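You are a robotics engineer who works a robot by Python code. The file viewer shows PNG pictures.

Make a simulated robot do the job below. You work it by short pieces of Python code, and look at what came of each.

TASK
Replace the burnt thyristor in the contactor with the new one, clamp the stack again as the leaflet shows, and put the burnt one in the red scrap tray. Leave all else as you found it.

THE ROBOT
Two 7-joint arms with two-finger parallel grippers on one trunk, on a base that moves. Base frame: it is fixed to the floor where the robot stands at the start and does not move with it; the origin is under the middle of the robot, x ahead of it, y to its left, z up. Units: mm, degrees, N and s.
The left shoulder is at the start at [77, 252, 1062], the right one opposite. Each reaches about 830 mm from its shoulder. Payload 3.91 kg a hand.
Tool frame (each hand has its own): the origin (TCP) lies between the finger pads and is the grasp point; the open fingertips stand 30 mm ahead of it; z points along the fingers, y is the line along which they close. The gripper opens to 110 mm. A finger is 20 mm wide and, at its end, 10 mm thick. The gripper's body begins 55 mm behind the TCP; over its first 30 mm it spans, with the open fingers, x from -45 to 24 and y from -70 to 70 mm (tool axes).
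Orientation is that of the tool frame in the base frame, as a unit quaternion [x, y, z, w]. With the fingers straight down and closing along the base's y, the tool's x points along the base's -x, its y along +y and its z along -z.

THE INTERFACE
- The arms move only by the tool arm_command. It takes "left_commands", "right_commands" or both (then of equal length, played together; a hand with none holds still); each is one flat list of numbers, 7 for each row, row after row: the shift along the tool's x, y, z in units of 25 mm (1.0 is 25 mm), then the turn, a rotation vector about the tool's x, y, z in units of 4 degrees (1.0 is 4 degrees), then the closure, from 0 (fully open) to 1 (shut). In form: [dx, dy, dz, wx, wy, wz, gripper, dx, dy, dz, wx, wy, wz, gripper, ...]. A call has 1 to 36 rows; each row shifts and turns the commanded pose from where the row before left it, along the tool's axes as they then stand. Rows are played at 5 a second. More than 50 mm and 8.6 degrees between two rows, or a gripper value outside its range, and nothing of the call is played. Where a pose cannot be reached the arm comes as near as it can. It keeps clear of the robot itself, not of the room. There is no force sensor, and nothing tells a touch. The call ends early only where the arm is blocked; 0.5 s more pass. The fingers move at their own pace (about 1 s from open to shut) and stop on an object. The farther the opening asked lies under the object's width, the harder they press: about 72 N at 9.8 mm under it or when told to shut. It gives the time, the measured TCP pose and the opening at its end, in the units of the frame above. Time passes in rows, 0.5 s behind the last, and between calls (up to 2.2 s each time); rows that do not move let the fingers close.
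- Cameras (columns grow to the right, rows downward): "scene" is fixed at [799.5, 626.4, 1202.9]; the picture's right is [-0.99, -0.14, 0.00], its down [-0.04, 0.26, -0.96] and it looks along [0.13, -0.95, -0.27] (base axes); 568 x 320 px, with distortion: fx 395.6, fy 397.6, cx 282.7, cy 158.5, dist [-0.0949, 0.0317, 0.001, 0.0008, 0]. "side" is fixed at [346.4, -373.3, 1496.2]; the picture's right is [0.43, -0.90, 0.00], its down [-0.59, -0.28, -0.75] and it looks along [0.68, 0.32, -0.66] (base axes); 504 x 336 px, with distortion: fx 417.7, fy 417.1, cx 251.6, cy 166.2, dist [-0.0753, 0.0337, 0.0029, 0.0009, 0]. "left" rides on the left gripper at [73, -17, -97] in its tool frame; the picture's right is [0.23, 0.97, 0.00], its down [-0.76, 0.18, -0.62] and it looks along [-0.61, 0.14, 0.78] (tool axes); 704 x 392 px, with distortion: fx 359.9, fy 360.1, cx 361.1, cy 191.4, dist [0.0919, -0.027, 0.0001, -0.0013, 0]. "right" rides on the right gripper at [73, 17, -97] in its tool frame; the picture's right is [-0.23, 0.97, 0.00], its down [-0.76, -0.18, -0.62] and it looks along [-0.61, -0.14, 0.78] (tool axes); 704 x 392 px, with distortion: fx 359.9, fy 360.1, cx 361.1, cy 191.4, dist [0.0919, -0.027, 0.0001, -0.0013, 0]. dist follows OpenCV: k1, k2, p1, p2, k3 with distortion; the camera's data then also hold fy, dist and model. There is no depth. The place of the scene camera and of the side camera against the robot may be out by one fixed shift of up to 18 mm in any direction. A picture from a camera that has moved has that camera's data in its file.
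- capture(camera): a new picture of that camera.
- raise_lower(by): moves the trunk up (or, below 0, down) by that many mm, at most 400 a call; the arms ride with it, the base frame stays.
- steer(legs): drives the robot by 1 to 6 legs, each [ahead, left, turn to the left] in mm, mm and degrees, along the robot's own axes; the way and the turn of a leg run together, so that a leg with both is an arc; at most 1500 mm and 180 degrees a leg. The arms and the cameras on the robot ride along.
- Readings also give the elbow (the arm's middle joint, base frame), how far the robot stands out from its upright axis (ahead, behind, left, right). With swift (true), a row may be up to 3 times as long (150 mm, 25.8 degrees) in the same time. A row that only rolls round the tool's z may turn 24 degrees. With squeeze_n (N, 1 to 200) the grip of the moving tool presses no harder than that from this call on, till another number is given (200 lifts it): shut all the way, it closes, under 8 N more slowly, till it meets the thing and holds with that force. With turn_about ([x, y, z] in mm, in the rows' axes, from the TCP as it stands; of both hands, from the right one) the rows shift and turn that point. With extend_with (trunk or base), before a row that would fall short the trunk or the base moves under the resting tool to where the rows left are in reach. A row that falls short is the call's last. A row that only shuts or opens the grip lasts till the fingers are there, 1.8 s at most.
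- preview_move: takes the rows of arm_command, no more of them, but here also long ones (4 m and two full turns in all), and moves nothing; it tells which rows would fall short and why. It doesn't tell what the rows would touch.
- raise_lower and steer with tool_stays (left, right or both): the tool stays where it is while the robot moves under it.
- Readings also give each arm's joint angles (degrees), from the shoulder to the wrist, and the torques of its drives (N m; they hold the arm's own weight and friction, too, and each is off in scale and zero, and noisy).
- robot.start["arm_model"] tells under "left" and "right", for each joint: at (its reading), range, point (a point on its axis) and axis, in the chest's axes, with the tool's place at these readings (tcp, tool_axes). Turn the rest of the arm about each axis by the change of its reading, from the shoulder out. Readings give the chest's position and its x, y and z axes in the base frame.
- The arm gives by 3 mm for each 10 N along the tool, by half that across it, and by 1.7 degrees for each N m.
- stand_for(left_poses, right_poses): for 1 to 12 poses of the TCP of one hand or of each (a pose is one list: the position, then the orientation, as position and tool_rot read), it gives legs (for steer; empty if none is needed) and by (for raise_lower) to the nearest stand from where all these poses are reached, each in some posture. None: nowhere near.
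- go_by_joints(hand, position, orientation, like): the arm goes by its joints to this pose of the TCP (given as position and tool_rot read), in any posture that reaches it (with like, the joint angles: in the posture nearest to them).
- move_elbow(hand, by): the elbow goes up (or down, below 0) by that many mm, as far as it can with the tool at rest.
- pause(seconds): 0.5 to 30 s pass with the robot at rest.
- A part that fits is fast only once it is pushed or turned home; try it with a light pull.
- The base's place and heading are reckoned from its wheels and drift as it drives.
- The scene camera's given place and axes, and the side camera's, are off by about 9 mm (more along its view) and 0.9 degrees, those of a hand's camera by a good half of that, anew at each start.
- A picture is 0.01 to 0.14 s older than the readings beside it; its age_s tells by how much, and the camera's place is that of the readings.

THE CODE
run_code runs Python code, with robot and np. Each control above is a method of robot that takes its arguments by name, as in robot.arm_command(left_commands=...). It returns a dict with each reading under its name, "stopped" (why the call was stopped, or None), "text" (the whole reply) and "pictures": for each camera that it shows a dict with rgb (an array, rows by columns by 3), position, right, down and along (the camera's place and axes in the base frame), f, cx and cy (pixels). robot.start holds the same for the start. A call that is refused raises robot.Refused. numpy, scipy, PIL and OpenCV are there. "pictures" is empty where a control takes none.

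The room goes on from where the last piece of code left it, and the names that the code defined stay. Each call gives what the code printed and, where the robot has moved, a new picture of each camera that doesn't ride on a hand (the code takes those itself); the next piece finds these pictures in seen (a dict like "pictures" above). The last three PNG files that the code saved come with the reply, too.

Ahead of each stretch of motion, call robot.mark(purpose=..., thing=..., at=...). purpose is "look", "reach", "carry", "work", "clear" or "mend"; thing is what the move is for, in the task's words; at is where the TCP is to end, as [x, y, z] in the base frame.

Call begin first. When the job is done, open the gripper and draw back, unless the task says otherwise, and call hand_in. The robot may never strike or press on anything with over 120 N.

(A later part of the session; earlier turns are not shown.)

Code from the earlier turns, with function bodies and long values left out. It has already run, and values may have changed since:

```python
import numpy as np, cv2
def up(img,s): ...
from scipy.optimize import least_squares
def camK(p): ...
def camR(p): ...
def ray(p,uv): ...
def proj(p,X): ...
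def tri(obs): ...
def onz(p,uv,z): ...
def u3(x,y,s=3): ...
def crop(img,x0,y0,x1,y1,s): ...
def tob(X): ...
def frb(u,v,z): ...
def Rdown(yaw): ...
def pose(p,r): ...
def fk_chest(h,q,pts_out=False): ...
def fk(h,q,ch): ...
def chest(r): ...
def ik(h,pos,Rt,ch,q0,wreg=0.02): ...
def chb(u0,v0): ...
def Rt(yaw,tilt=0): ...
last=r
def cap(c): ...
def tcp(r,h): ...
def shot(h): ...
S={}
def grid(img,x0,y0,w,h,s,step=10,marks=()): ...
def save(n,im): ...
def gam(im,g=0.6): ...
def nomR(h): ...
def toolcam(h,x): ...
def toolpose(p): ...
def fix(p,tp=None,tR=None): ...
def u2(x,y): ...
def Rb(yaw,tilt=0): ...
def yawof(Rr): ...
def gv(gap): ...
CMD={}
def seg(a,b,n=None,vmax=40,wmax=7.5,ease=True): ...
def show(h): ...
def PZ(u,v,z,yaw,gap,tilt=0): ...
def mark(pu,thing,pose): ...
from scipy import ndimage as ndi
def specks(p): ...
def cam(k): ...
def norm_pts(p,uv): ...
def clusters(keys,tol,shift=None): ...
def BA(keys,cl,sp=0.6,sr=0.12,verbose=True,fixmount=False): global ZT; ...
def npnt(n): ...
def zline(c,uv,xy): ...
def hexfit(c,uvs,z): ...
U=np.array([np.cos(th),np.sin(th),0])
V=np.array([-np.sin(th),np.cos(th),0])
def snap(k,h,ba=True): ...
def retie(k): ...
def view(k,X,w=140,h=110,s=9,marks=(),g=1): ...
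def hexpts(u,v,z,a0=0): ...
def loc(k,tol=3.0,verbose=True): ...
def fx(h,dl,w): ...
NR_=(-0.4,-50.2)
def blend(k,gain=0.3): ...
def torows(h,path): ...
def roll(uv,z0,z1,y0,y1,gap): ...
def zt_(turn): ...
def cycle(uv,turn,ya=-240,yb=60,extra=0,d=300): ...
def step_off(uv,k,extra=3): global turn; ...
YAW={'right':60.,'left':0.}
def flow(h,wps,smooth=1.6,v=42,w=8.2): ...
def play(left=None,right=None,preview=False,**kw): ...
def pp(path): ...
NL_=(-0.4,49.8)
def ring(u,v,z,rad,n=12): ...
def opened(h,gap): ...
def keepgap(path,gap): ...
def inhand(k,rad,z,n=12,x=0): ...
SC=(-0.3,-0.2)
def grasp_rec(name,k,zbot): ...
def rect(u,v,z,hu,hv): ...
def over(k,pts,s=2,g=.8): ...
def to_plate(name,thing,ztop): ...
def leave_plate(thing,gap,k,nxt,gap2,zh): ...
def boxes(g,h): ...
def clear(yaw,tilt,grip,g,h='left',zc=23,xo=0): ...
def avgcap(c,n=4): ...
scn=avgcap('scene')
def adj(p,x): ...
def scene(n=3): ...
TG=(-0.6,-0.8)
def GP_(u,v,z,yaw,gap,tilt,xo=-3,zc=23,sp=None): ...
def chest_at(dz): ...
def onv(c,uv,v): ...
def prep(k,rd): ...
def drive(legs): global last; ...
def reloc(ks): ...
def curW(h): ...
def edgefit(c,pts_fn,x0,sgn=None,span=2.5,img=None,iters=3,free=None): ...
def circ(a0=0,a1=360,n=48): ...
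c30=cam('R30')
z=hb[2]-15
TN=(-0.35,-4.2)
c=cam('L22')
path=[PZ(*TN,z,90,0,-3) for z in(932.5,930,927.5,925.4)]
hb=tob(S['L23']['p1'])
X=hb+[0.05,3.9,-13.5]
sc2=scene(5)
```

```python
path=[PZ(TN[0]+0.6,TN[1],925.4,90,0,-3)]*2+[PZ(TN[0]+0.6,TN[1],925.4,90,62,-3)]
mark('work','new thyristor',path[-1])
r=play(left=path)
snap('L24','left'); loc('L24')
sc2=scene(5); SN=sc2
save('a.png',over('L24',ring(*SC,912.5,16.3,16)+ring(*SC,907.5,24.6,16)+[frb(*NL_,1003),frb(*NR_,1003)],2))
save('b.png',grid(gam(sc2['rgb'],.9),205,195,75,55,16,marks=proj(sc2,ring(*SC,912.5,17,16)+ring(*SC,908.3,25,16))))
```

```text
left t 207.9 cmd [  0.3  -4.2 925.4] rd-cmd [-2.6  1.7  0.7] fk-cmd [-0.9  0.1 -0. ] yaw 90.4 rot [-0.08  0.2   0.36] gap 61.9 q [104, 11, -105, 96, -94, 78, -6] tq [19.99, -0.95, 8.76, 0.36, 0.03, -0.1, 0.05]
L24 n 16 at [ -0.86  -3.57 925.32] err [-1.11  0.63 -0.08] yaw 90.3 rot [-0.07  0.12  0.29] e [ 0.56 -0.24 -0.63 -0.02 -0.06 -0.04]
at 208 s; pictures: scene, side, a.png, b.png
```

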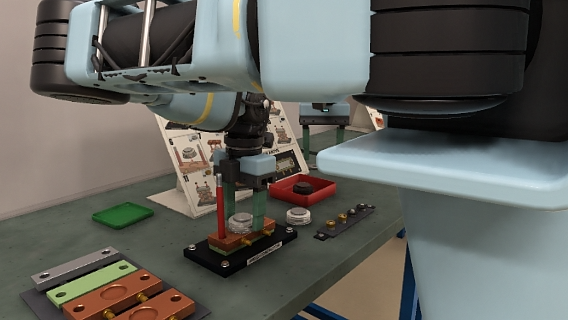

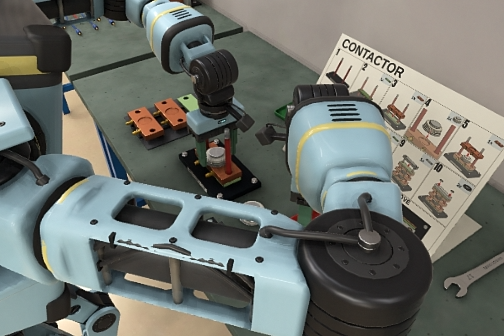

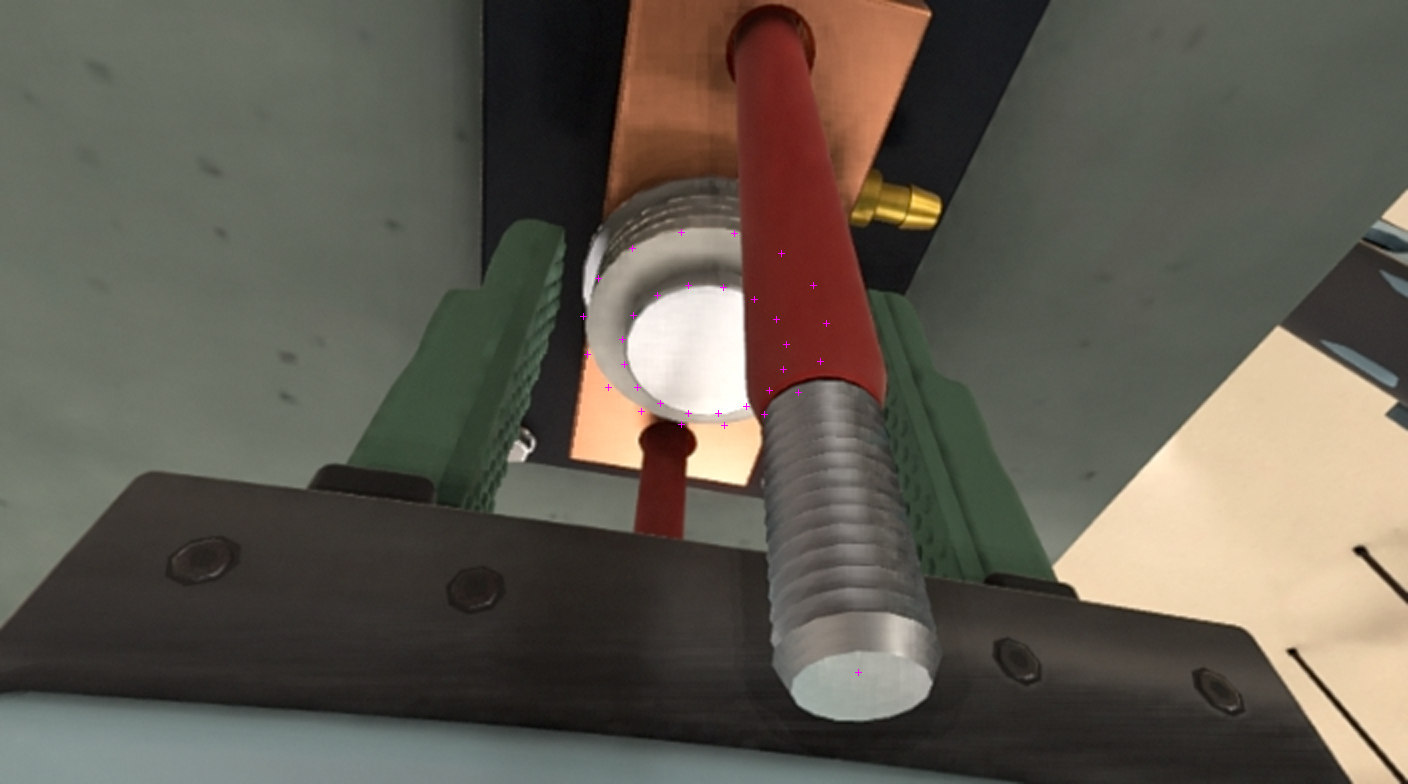

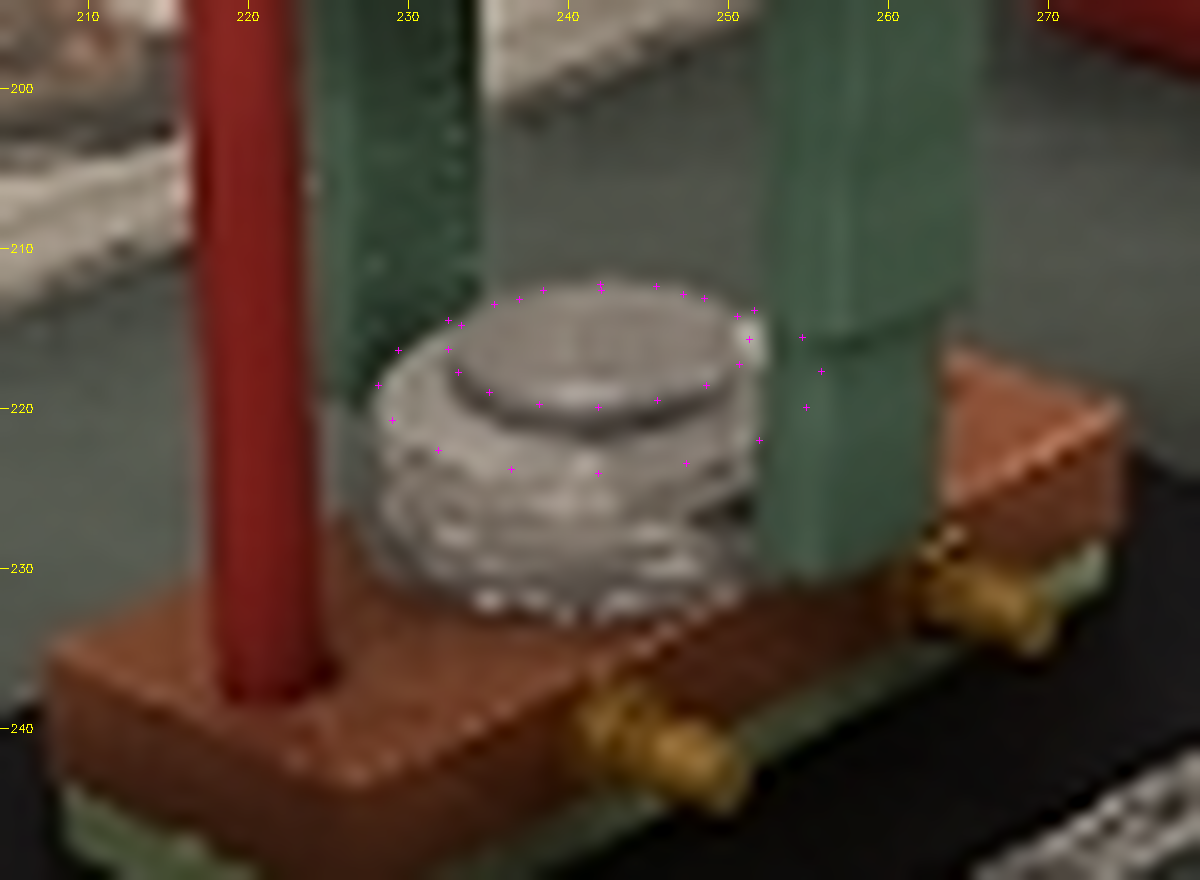

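```python
blend('L24',0.6)
b=tob(CMD['left'][0])
mark('clear','new thyristor',PZ(b[0],b[1],1040,90,62))
C2=(-73.2,245.7)
path=flow('left',[[b[0],b[1],945,90,62,-3,15],[b[0],b[1],1035,90,62,-3,30],[-10,50,1050,90,62,0],[-60,200,1010,90,60,0],[*C2,935,90,58,0,30]])
play(left=path,preview=True)
r=play(left=path[:6],quiet=True) if False else None
mark('reach','middle cooler',path[-1])
r=play(left=path)
snap('L25','left'); loc('L25')
def holes(k,u,v,z,rad=7.7,show=True):
    c=cam(k); out=[]
    for dv in(-50,50):
        x,res=edgefit(c,circ(),[u,v+dv,z,rad],free=[0,1,3],span=4); out.append(x)
        if show: print('  hole',x.round(2),res)
    return np.array(out)
print('L16',tob(S['L16']['p1'])); holes('L16',-73.2,249.3,tob(S['L16']['p1'])[2]-21.6)
print('L17',tob(S['L17']['p1'])); holes('L17',-73.2,249.3,878.5)
print('L25'); H=holes('L25',-73.2,249.3,878.5)
save('a.png',over('L25',ring(*H[0],16)+ring(*H[1],16)+rect(-73.2,249.3,878.5,25,62),2))
```

```text
15 rows: every row is in reach
left t 211.3 cmd [-73.2 245.7 935. ] rd-cmd [ 0.3 -0.3 -1.4] fk-cmd [ 0.3 -0.3 -0.6] yaw 90.1 rot [0.04 0.16 0.1 ] gap 58.1 q [106, 60, -108, 128, -102, 76, -22] tq [13.47, 0.1, 7.63, 1.84, -0.02, -0.16, 0.1]
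L25 n 4 at [-73.08 245.16 934.66] err [ 0.12 -0.54 -0.34] yaw 90.0 rot [0.05 0.1  0.03] e [-0.17 -0.16  0.14 -0.    0.02 -0.06]
L16 [-73.26220465 245.61426351 901.2151745 ]
  hole [-72.81 198.71 879.62   6.79] 0.07
  hole [-73.17 298.22 879.62   7.73] 0.08
L17 [-73.07219234 246.21196705 899.61379714]
  hole [-73.15 199.37 878.5    6.8 ] 0.06
  hole [-72.85 299.1  878.5    7.75] 0.08
L25
  hole [-73.06 199.55 878.5    6.8 ] 0.06
  hole [-72.83 299.23 878.5    7.73] 0.07
at 211 s; pictures: scene, side, a.png
```

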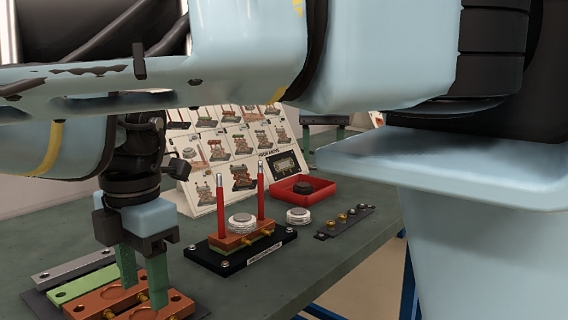

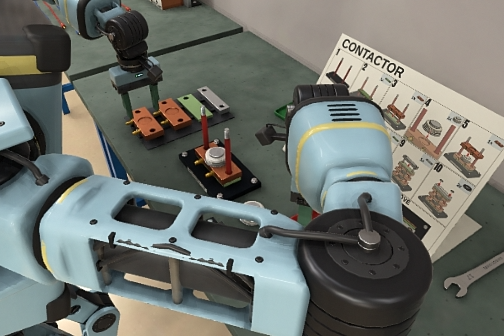

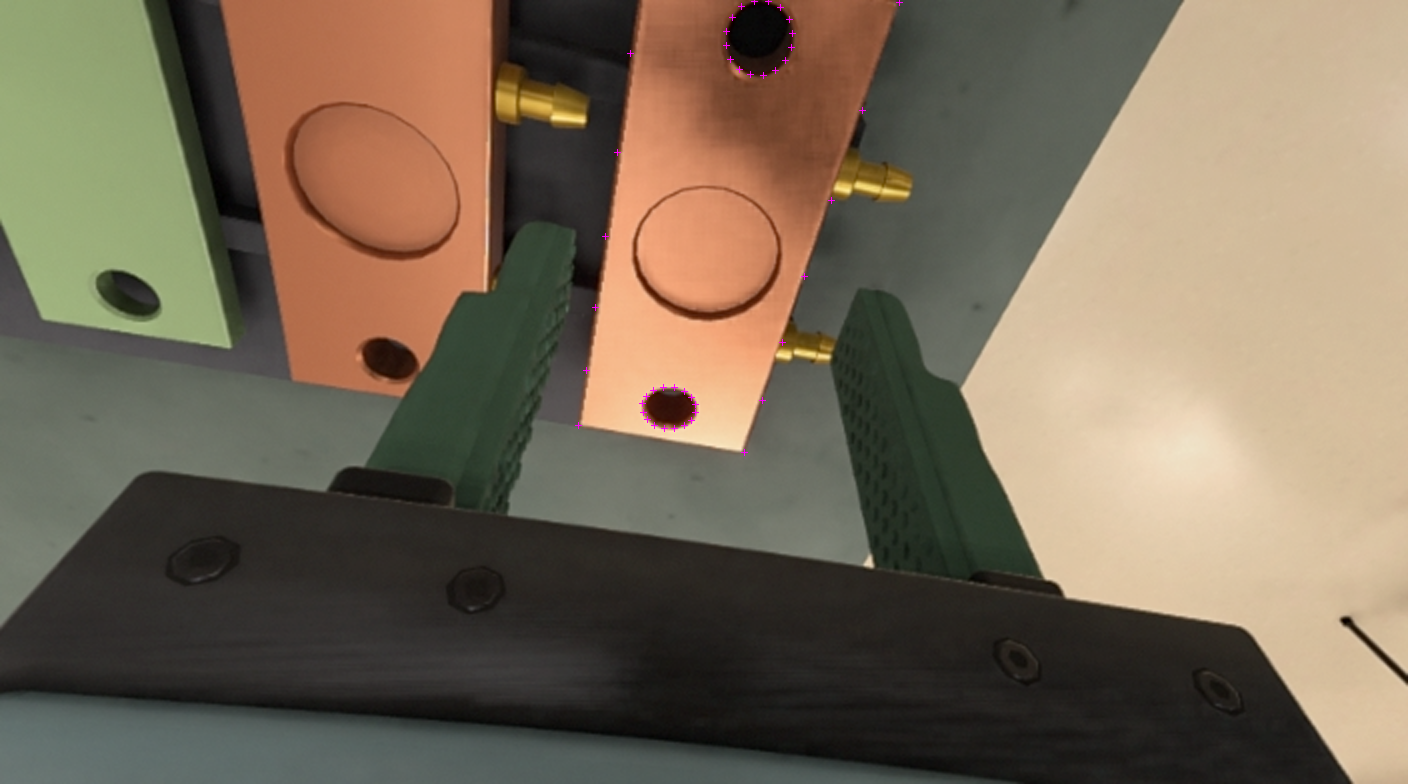

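```python
blend('L25',0.7)
C2=(-72.95,245.8)
path=flow('left',[[*C2,910,90,58,0,16],[*C2,900,90,58,0,6]])+[PZ(*C2,900,90,0)]
mark('reach','middle cooler',path[-1])
r=play(left=path,squeeze_n=200)
snap('L26','left'); loc('L26')
def inhand_off(k,u,v,ztop):
    H=holes(k,u,v,ztop); hb=tob(S[k]['p1']); off=np.array([H[:,0].mean()-hb[0],H[0,1]+50-hb[1],ztop-hb[2]]); print('offset',off.round(2),'len',(H[1,1]-H[0,1]).round(2),'yaw',np.degrees(-(H[1,0]-H[0,0])/100).round(2)); return off
OFF=inhand_off('L26',-72.95,249.4,878.5)
def to_stack(thing,off,thick,gapz=7):
    b=tob(CMD['left'][0]); tu,tv=STC[0]-off[0],STC[1]-off[1]; zb=thick-off[2]; zc=1003+zb
    path=flow('left',[[b[0],b[1],b[2]+15,90,0,0,10],[b[0],b[1],960,90,0,0,30],[b[0]*.6,150,zc+18,90,0],[tu,tv+15,zc+22,90,0],[tu,tv,zc+gapz,90,0,0,10]])
    mark('carry',thing,path[-1]); return play(left=path)
STC=(-0.3,-0.15)
if 48.5<last['left_finger_gap']<50:
    blend('L26',0.5)
    r=to_stack('middle cooler',OFF,16)
    snap('L27','left'); loc('L27')
    hb=tob(S['L27']['p1']); H=holes('L27',hb[0]+OFF[0],hb[1]+OFF[1],hb[2]+OFF[2])
    save('a.png',over('L27',ring(*H[0],16)+ring(*H[1],16)+[frb(*NL_,1003),frb(*NR_,1003)],2))
    save('b.png',crop(gam(scene()['rgb'],.8),190,125,295,245,9))
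```

```text
left t 213.5 cmd [-73.  245.8 900. ] rd-cmd [1.3 1.  1.2] fk-cmd [0.6 0.7 0.5] yaw 90.1 rot [0.1  0.06 0.1 ] gap 49.8 q [103, 58, -111, 125, -106, 72, -22] tq [13.86, 0.96, 7.62, 2.43, -0.13, -0.49, -0.02]
L26 n 2 at [-72.28 246.35 901.02] err [0.67 0.55 1.02] yaw 90.0 rot [ 0.14  0.1  -0.  ] e [-0.15  0.21  0.1   0.01  0.01 -0.02]
  hole [-72.22 199.53 878.5    6.81] 0.06
  hole [-72.05 299.4  878.5    7.77] 0.07
offset [  0.15   3.18 -22.52] len 99.87 yaw -0.1
left t 216.6 cmd [  -0.4   -3.3 1048.5] rd-cmd [-0.9 -1.2 -0.5] fk-cmd [-0.7 -0.2 -0.3] yaw 89.9 rot [-0.09 -0.31 -0.06] gap 49.8 q [115, 15, -96, 100, -83, 84, -7] tq [22.47, 0.7, 11.53, -1.07, -0.03, -0.13, 0.11]
L27 n 22 at [  -1.11   -3.89 1047.87] err [-0.66 -0.56 -0.65] yaw 90.1 rot [-0.11 -0.29  0.06] e [ 0.4   0.1  -0.25 -0.01 -0.03 -0.01]
  hole [  -1.18  -51.11 1025.35    7.25] 0.29
  hole [  -0.75   49.13 1025.35    7.79] 0.06
at 217 s; pictures: scene, side, a.png, b.png
```

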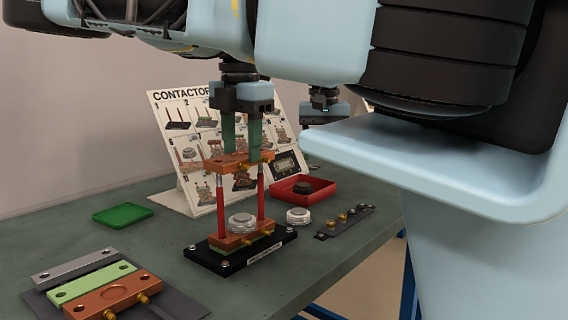

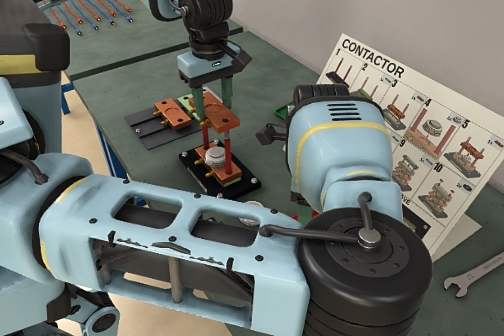

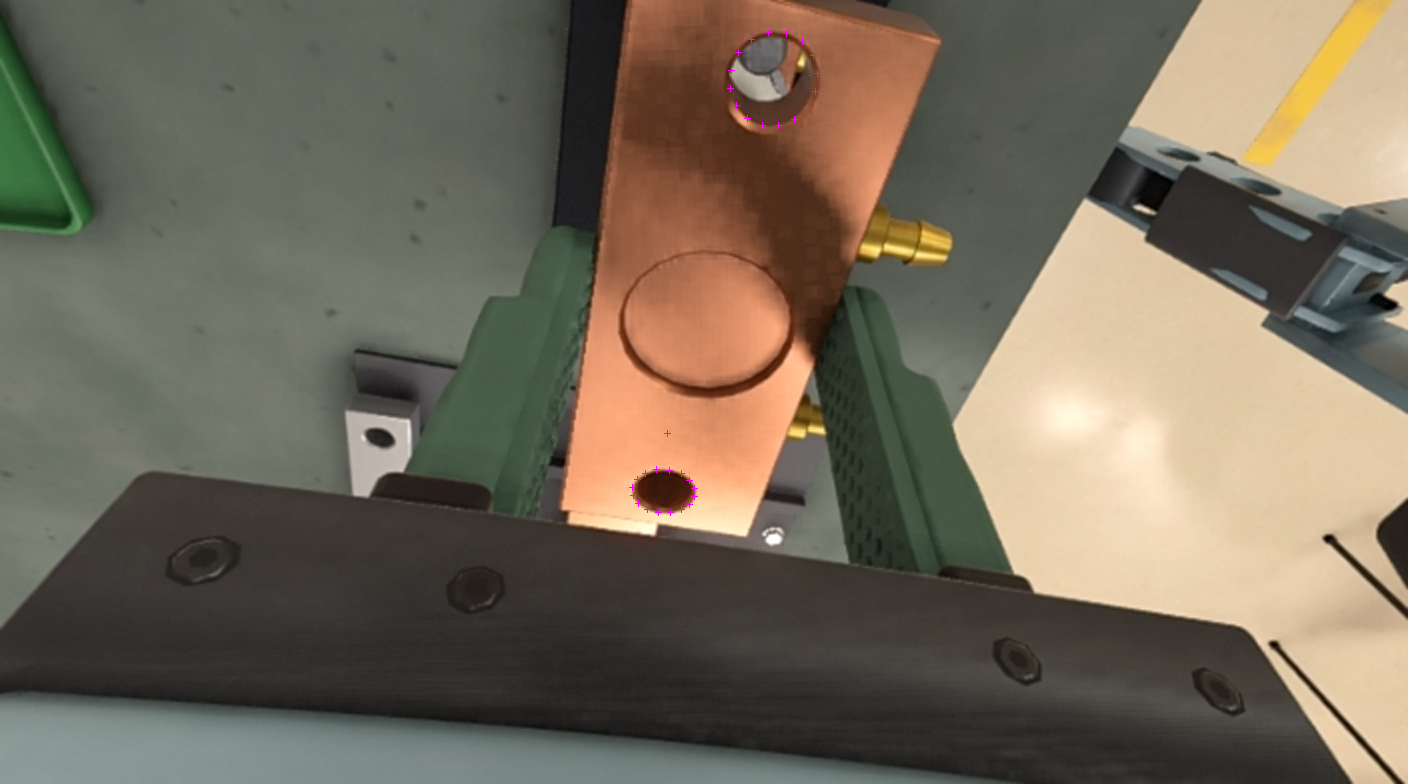

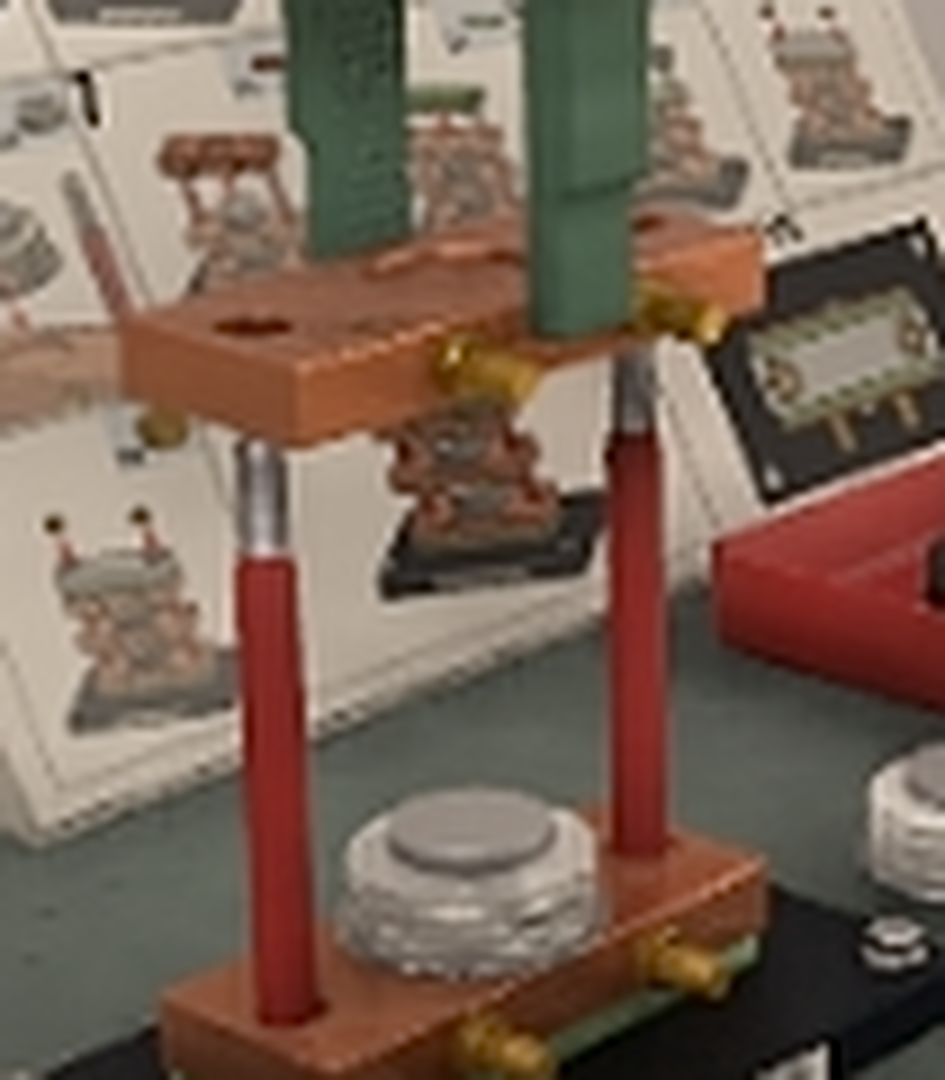

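```python
def lower_on(thing,off,thick,zseat,k,gain=0.75):
    """slide the held plate down the rods; stop short on the sleeves to check"""
    tu,tv=STC[0]-off[0],STC[1]-off[1]; zb=thick-off[2]
    z1=max(zseat,972)
    path=flow('left',[[tu,tv,1004+zb,90,0,0,4],[tu,tv,z1+zb,90,0,0,7]])
    mark('carry',thing,PZ(tu,tv,zseat+zb,90,0)); play(left=path)
    snap(k,'left'); loc(k); e=tob(S[k]['p1'])-tob(CMD['left'][0])
    if z1>zseat and e[2]<2.2:
        blend(k,0.5)
        path=flow('left',[[tu,tv,zseat+zb+8,90,0,0,13],[tu,tv,zseat+zb-0.6,90,0,0,4]]) if z1-zseat>12 else flow('left',[[tu,tv,zseat+zb-0.6,90,0,0,4]])
        play(left=path); snap(k+'b','left'); loc(k+'b'); k=k+'b'
    print('bottom at',tob(S[k]['p1'])[2]-zb,'seat',zseat); return k
blend('L27',0.75)
k=lower_on('middle cooler',OFF,16,912.5,'L28')
save('a.png',up(S[k]['rgb'],2))
sc2=scene(5)
def corners(zs): return [frb(a+SC[0],b+SC[1],z) for a,b in((-25,62),(-25,-62),(25,62)) for z in zs]
save('b.png',grid(gam(sc2['rgb'],.8),195,175,95,85,12,marks=proj(sc2,corners((928.5,912.5,890,874)))))
```

```text
left t 218.5 cmd [  -0.4   -3.3 1010.5] rd-cmd [-1.3 -0.6  0.3] fk-cmd [ 0.7  0.2 -0.3] yaw 89.9 rot [-0.19 -0.37 -0.06] gap 49.8 q [112, 14, -99, 100, -86, 81, -7] tq [22.09, 0.1, 11.64, -0.67, 0.03, -0.2, 0.03]
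L28 n 22 at [  -0.16   -3.25 1010.56] err [0.28 0.08 0.04] yaw 90.0 rot [-0.18 -0.35  0.05] e [ 0.22  0.27  0.07  0.02 -0.03 -0.05]
left t 220.5 cmd [ -0.4  -3.3 950.4] rd-cmd [-0.4  0.   1.5] fk-cmd [-0.7  0.4  0.7] yaw 90.1 rot [0.19 0.37 0.1 ] gap 49.8 q [107, 13, -104, 98, -91, 77, -7] tq [22.81, 0.0, 11.33, 0.01, 0.08, -0.13, -0.01]
L28b n 22 at [ -0.74  -3.12 951.48] err [-0.29  0.21  1.06] yaw 90.0 rot [0.24 0.29 0.03] e [ 0.03 -0.05 -0.16 -0.01 -0.06 -0.03]
bottom at 912.9563468324415 seat 912.5
at 220 s; pictures: scene, side, a.png, b.png
```

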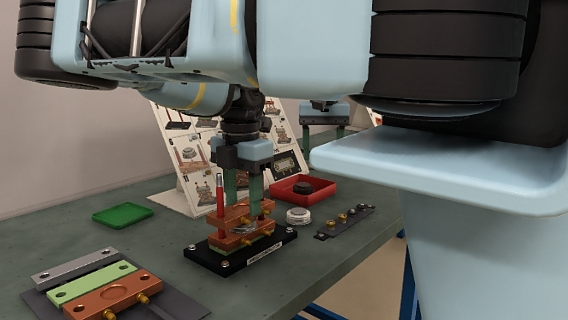

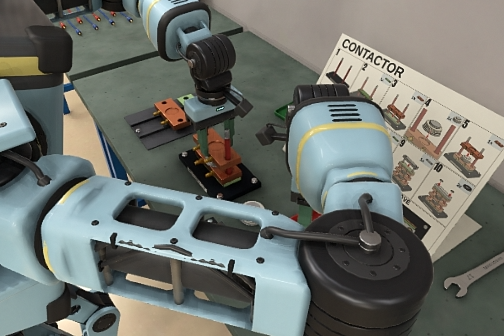

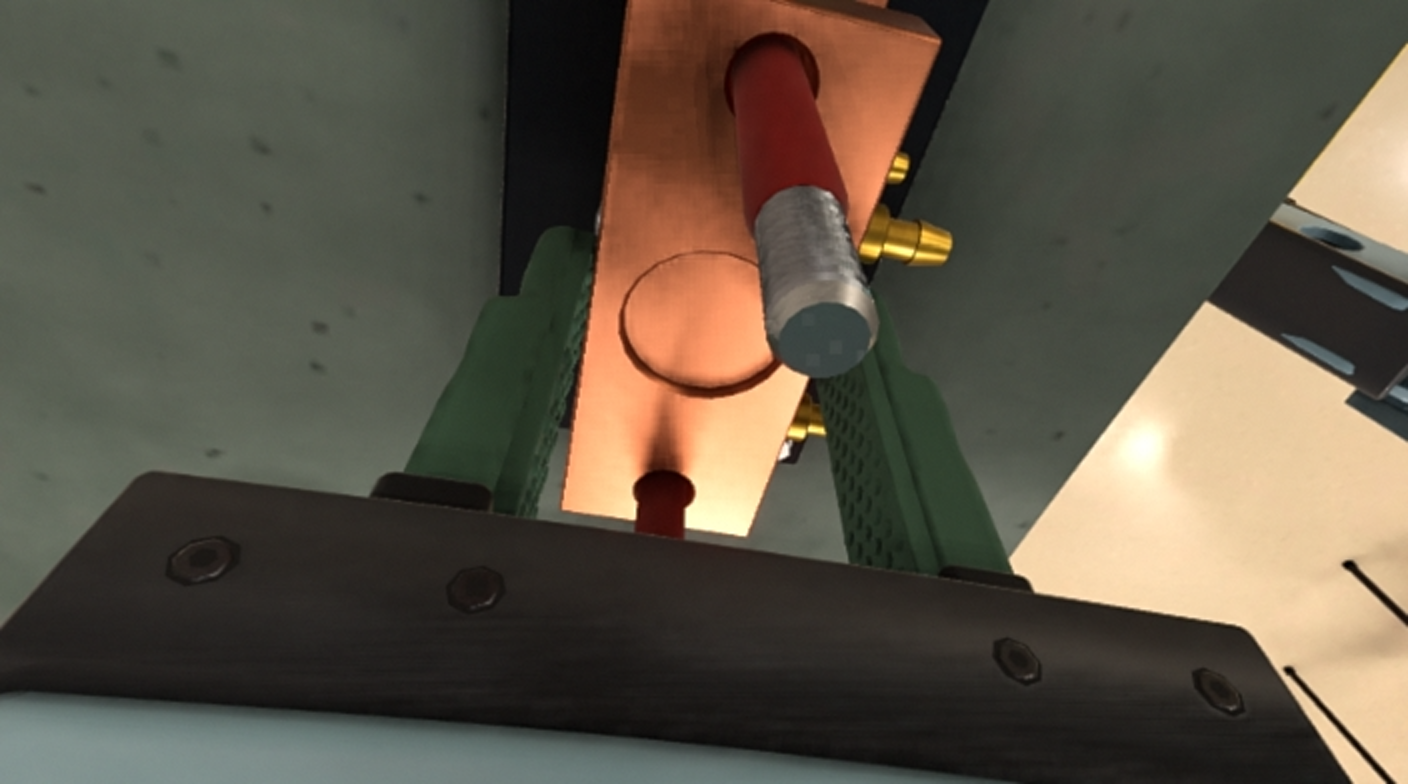

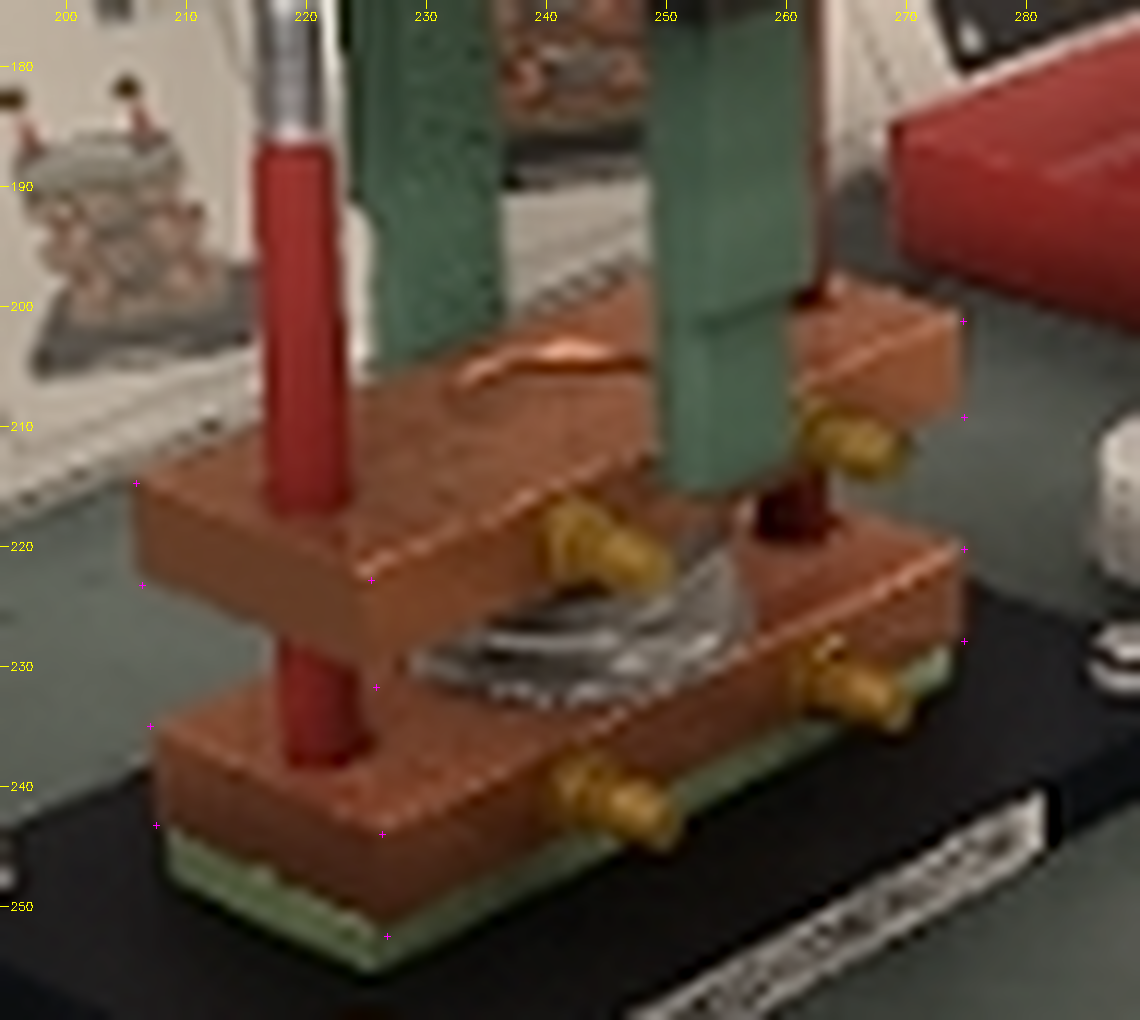

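```python
def settle_open(thing,gap,dz=0.9):
    b=tob(CMD['left'][0]); path=[PZ(b[0],b[1],b[2]-dz,90,0)]*2+[PZ(b[0],b[1],b[2]-dz,90,gap)]
    mark('clear',thing,path[-1]); play(left=path)
def shift(a,b,box):
    x0,y0,x1,y1=box; A=cv2.cvtColor(a['rgb'],cv2.COLOR_RGB2GRAY).astype(np.float32);B=cv2.cvtColor(b['rgb'],cv2.COLOR_RGB2GRAY).astype(np.float32)
    yy,xx=np.mgrid[y0:y1,x0:x1].astype(float)
    def f(s):
        w=ndi.map_coordinates(B,[yy+s[1],xx+s[0]],order=3); t=A[y0:y1,x0:x1]; return ((w-w.mean())/w.std()-(t-t.mean())/t.std()).ravel()
    return least_squares(f,[0.01,0.01],diff_step=None,x_scale=1,loss='soft_l1',f_scale=.3).x.round(2)
settle_open('middle cooler',60)
snap('L29','left'); loc('L29'); blend('L29',0.4)
b=tob(CMD['left'][0]); C3=(3.9,249.4)
pl=flow('left',[[b[0],b[1],965,90,60,0,15],[b[0],b[1],1035,90,60,0,32],[0,50,1050,90,60],[3,200,1010,90,58],[*C3,935,90,58,0,30]])
GP=(-10.2,-155.4)
pr=flow('right',[[-5,-190,975,15,64],[*GP,925,40,64,0,20]])
pr=[CMD['right']+[YAW['right']]]*4+pr
print(len(pl),len(pr)); play(left=pl,right=pr,preview=True)
mark('reach','good thyristor',pr[-1])
r=play(left=pl,right=pr)
snap('R36','right'); loc('R36'); snap('L30','left'); loc('L30')
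sc2=scene(5)
for bx in[(205,211,217,225),(238,215,252,226),(264,200,277,216),(240,236,252,247)]: print(bx,shift(scn,sc2,bx))
c=cam('R36'); x,res=edgefit(c,circ(),[*GP,876,16.6],free=[0,1,3]); print(x,res)
save('a.png',over('R36',ring(*x,16),2))
save('b.png',np.hstack([crop(gam(scn['rgb'],.8),195,175,285,260,9),crop(gam(sc2['rgb'],.8),195,175,285,260,9)]))
```

```text
left t 221.3 cmd [ -0.4  -3.3 949.5] rd-cmd [-0.4 -1.   1.8] fk-cmd [0.2 0.3 1.2] yaw 90.1 rot [0.19 0.37 0.1 ] gap 59.4 q [107, 13, -104, 98, -91, 76, -7] tq [19.09, -0.72, 8.7, 0.01, 0.06, -0.13, 0.13]
L29 n 20 at [ -0.16  -3.29 950.97] err [0.29 0.04 1.45] yaw 90.1 rot [0.16 0.26 0.06] e [ 0.07  0.13 -0.13 -0.02 -0.07 -0.02]
13 17
17 rows: every row is in reach
left t 225.0 cmd [  3.9 249.4 935. ] rd-cmd [-0.3  0.6  2.4] fk-cmd [-0.3  0.1  0.2] yaw 90.1 rot [-0.17  0.3   0.1 ] gap 57.5 q [106, 53, -106, 111, -96, 75, -33] tq [17.1, -0.43, 8.79, 1.34, 0.06, -0.16, 0.13]
right t 225.0 cmd [ -10.2 -155.4  925. ] rd-cmd [-0.1 -2.2 -0.5] fk-cmd [-0.7 -2.3 -1.3] yaw 40.0 rot [-0.11 -0.12 -0.  ] gap 63.1 q [101, 38, -102, 114, -101, 78, -140] tq [13.1, 1.14, 7.55, 2.06, 0.0, 0.13, 0.01]
R36 n 6 at [ -10.48 -157.04  925.05] err [-0.28 -1.64  0.05] yaw 39.9 rot [-0.05 -0.22 -0.12] e [ 0.21  0.17  0.28  0.03 -0.01 -0.06]
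L30 n 9 at [  3.75 249.98 936.37] err [-0.15  0.58  1.37] yaw 90.0 rot [-0.15  0.28  0.05] e [ 0.08  0.45 -0.22  0.02 -0.01 -0.05]
(205, 211, 217, 225) [-0.4  -0.08]
(238, 215, 252, 226) [-0.31 -0.25]
(264, 200, 277, 216) [-0.11  0.14]
(240, 236, 252, 247) [ 0.37 -0.12]
[ -10.39459938 -155.1213954   876.           16.70709504] 0.32
at 225 s; pictures: scene, side, a.png, b.png
```

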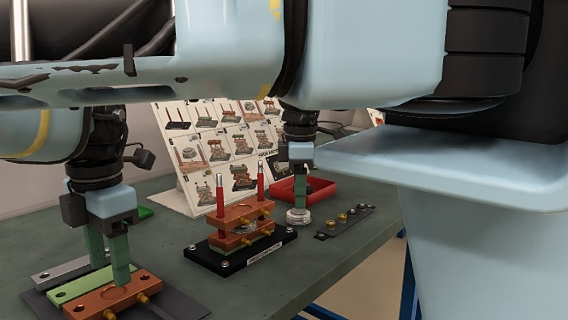

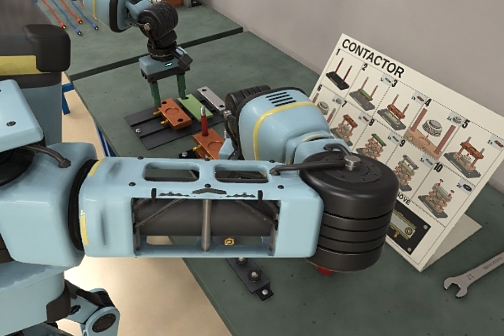

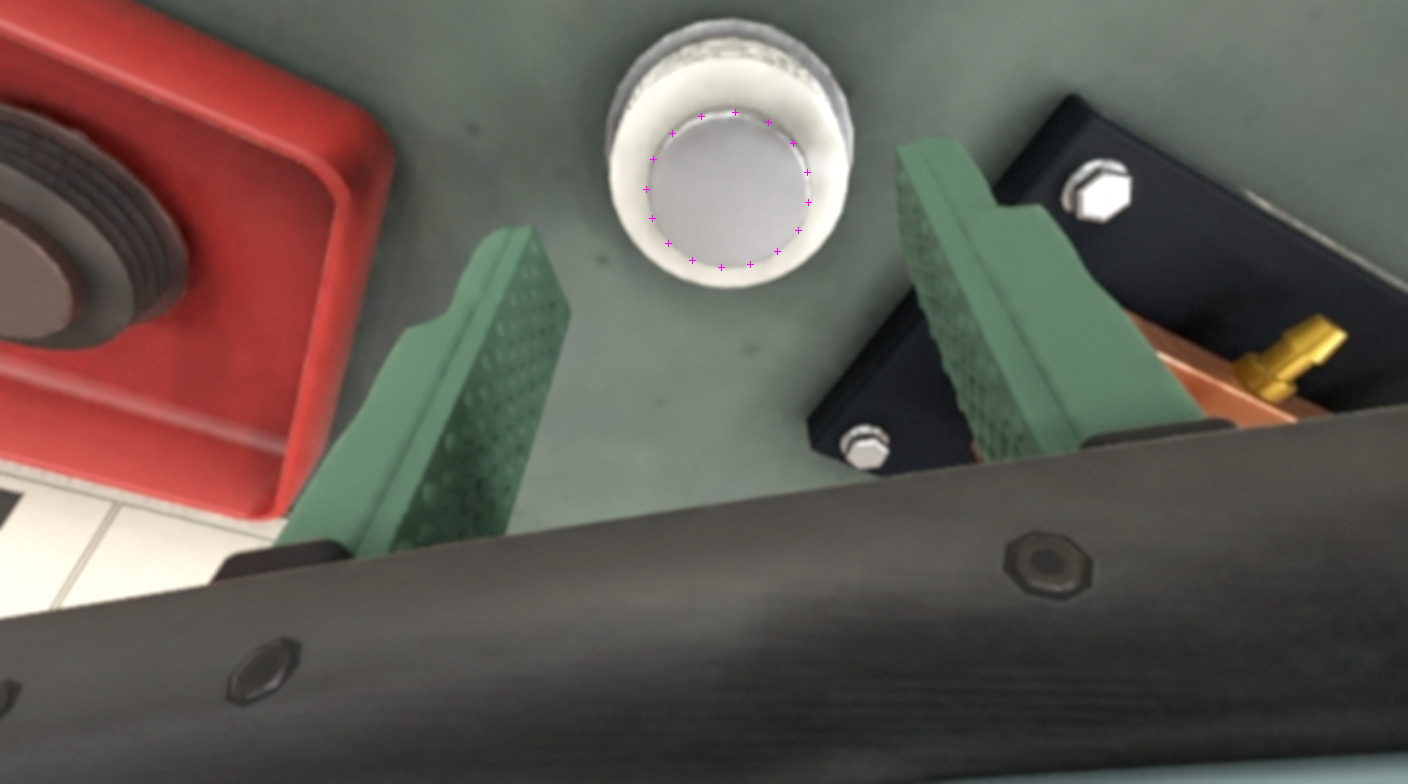

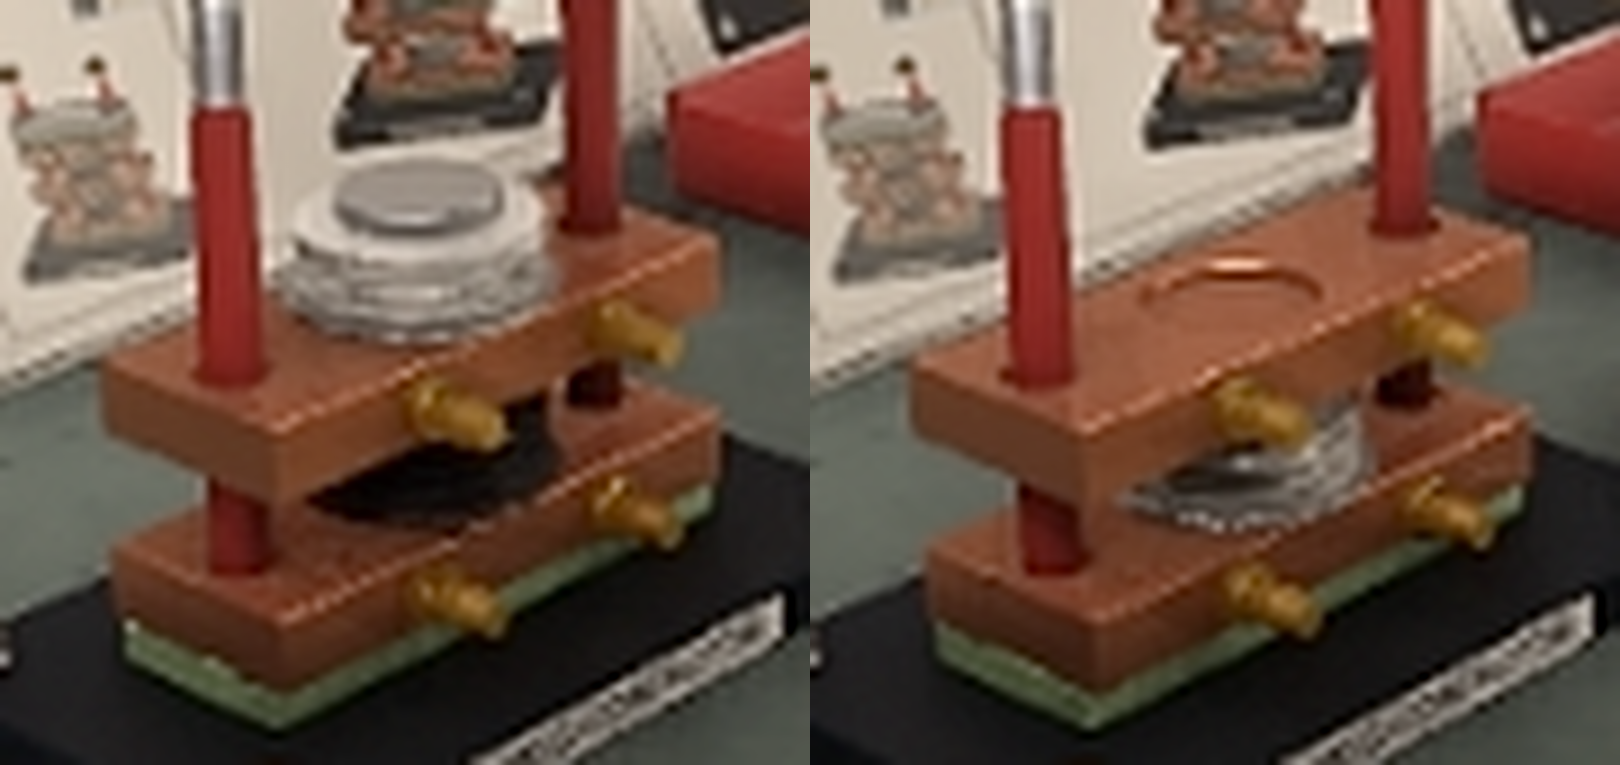

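```python
blend('R36',0.75); GP=(-10.4,-155.2)
path=flow('right',[[*GP,903,40,62,0,14],[*GP,891.6,40,62,0,6]])+[PZ(*GP,891.6,40,0)]
mark('reach','good thyristor',path[-1])
r=play(right=path,squeeze_n=45)
snap('R37','right'); loc('R37')
c=cam('R37'); x,res=edgefit(c,circ(),[*GP,876,16.6],free=[0,1,3]); hb=tob(S['R37']['p1'])
offT=S['R37']['R1'].inv().apply(frb(*x[:3])-S['R37']['p1']); print(x,res,'in tool',offT.round(2))
c=cam('R28'); x28,res=edgefit(c,circ(),[*TG,951.3,16.6],free=[0,1,3]); print('originally',x28,S['R28']['R1'].inv().apply(frb(*x28[:3])-S['R28']['p1']).round(2))
if 48<last['right_finger_gap']<50:
    blend('R37',0.5); b=tob(CMD['right'][0])
    path=flow('right',[[b[0],b[1],910,40,0,0,12],[b[0],b[1]+5,1030,42,0],[-8,-110,1066,48,0],[0,-10,1066,60,0],[-.3,-.2,1035,60,0,0,25],[-.3,-.2,1005,60,0,0,20]])
    mark('carry','good thyristor',path[-1])
    r=play(right=path)
    snap('R38','right'); loc('R38')
    c=cam('R38'); hb=tob(S['R38']['p1']); X=tob(S['R38']['p1']+S['R38']['R1'].apply(offT))
    print('top',edgefit(c,circ(),[*X,16.6],free=[0,1,3]))
    save('a.png',over('R38',ring(*X,16.6,16)+ring(*SC,928.5,18.3,24)+[frb(*NL_,1003),frb(*NR_,1003)],2))
print('seat from L29',edgefit(cam('L29'),circ(-20,200),[*SC,928.5,18.3],free=[0,1,3]),'L14',edgefit(cam('L14'),circ(),[*SC,928.5,18.3],free=[0,1,3]),'L15',edgefit(cam('L15'),circ(-20,200),[*SC,928.5,18.3],free=[0,1,3]))
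```

```text
right t 227.4 cmd [ -10.4 -155.2  891.6] rd-cmd [-1.3  0.6  0.1] fk-cmd [-0.4 -0.2 -1.5] yaw 40.3 rot [-0.01  0.11  0.35] gap 48.7 q [98, 36, -104, 112, -104, 75, -140] tq [12.71, 1.17, 7.18, 2.7, -0.03, 0.11, 0.0]
R37 n 3 at [ -10.82 -154.89  891.39] err [-0.42  0.31 -0.21] yaw 40.3 rot [-0.04  0.08  0.3 ] e [-0.05 -0.23  0.07 -0.01 -0.01 -0.01]
[ -10.59875584 -154.50721321  876.           16.30090672] 0.15 in tool [-0.44  0.15 15.39]
originally [ -1.16014986  -0.24115768 951.3         16.68286402] [ 0.03  0.08 15.88]
right t 230.4 cmd [  -0.3   -0.2 1005. ] rd-cmd [-1.4  0.8 -0.1] fk-cmd [-1.8  1.4 -0.8] yaw 59.9 rot [-0.03  0.11 -0.14] gap 48.7 q [108, 12, -96, 98, -89, 84, -152] tq [14.41, 1.05, 8.64, 0.45, -0.05, 0.09, 0.01]
R38 n 14 at [  -1.4     0.83 1004.61] err [-1.1   1.03 -0.39] yaw 59.8 rot [ 0.08  0.13 -0.19] e [ 0.18 -0.    0.03  0.01 -0.03 -0.05]
top (array([ -1.40981151,   0.78828082, 989.21780327,  16.62970638]), np.float64(0.35))
seat from L29 (array([ -0.39370322,  -0.24467322, 928.5       ,  18.24195386]), np.float64(0.1)) L14 (array([ -0.38364267,  -0.81733353, 928.5       ,  18.26485372]), np.float64(0.13)) L15 (array([  0.36868547,  -0.7949828 , 928.5       ,  18.22652207]), np.float64(0.12))
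at 230 s; pictures: scene, side, a.png
```

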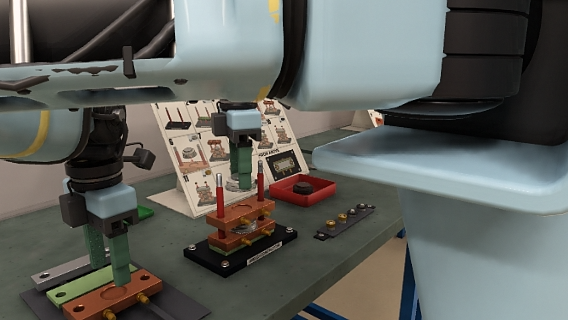

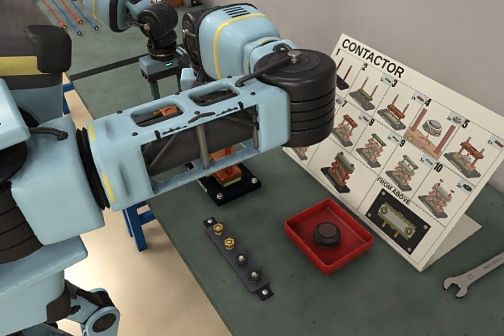

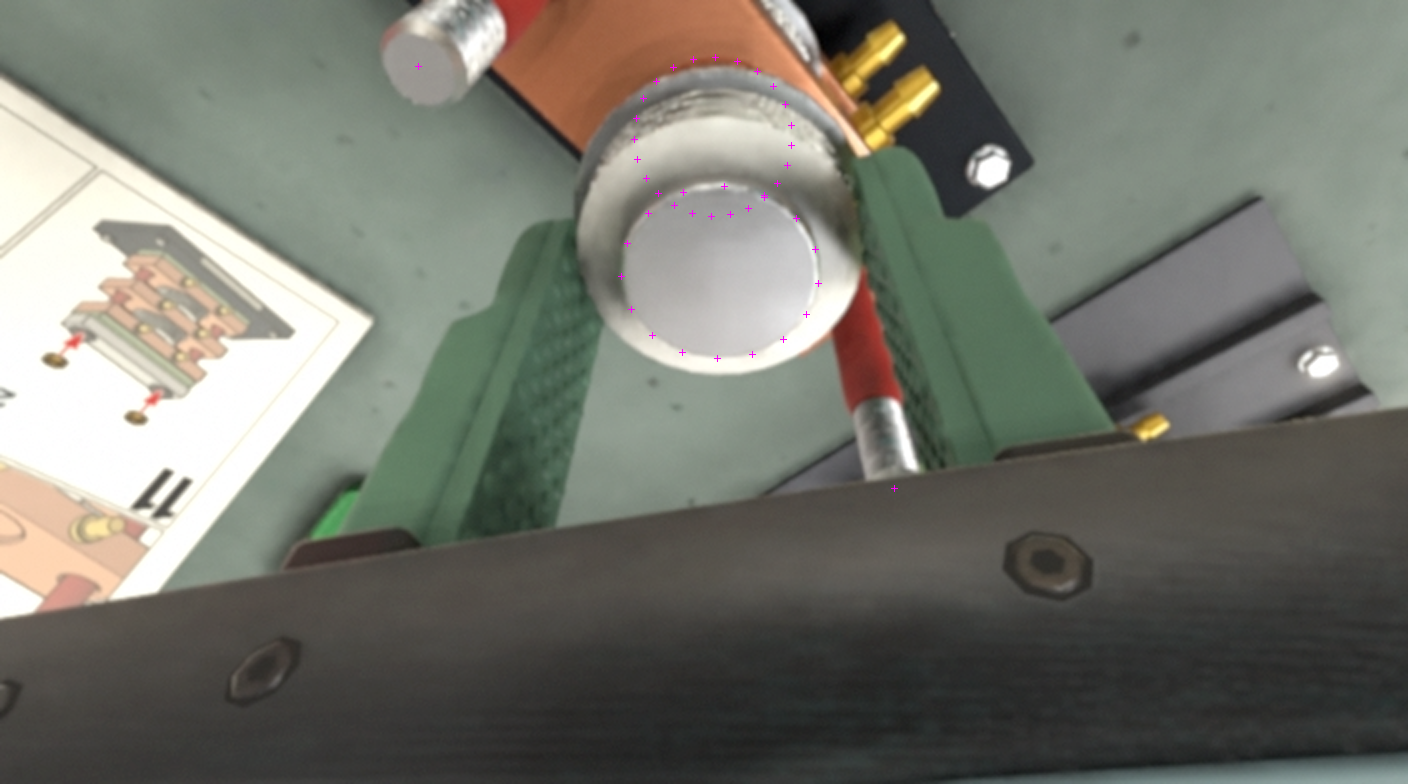

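```python
blend('R38',0.75); TS=(-0.35,-0.1)
path=flow('right',[[*TS,974,60,0,0,12]])
mark('carry','good thyristor',PZ(*TS,967,60,0))
r=play(right=path)
snap('R39','right'); loc('R39'); blend('R39',0.7)
path=[PZ(*TS,z,60,0) for z in(972.5,970.3,968,966.3)]
r=play(right=path)
snap('R40','right'); loc('R40')
sc2=scene(5)
save('b.png',np.hstack([grid(gam(q['rgb'],.9),205,180,75,50,12,marks=proj(sc2,ring(*SC,951,17,16)+ring(*SC,947,25,16))) for q in(scn,sc2)]))
```

```text
right t 231.6 cmd [ -0.4  -0.1 974. ] rd-cmd [ 0.4 -0.7  0. ] fk-cmd [0.6 1.  0.3] yaw 59.9 rot [-0.03  0.11 -0.14] gap 48.7 q [106, 12, -98, 97, -92, 82, -153] tq [14.54, -0.26, 8.67, 0.5, 0.03, 0.08, -0.01]
R39 n 11 at [  0.33   0.15 973.89] err [ 0.68  0.25 -0.11] yaw 59.8 rot [ 0.03  0.15 -0.2 ] e [ 0.01 -0.09 -0.09 -0.01  0.01 -0.02]
right t 232.7 cmd [ -0.4  -0.1 966.3] rd-cmd [-0.6 -1.3  1.8] fk-cmd [-0.5 -0.1  1.1] yaw 60.2 rot [ 0.17 -0.19  0.22] gap 48.7 q [105, 12, -99, 97, -93, 81, -153] tq [14.52, -0.51, 8.36, 0.64, -0.01, 0.17, -0.02]
R40 n 12 at [ -0.36  -0.91 967.71] err [-0.01 -0.81  1.41] yaw 60.2 rot [ 0.15 -0.17  0.16] e [ 0.25  0.05  0.11  0.02 -0.02 -0.02]
at 233 s; pictures: scene, side, b.png
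```

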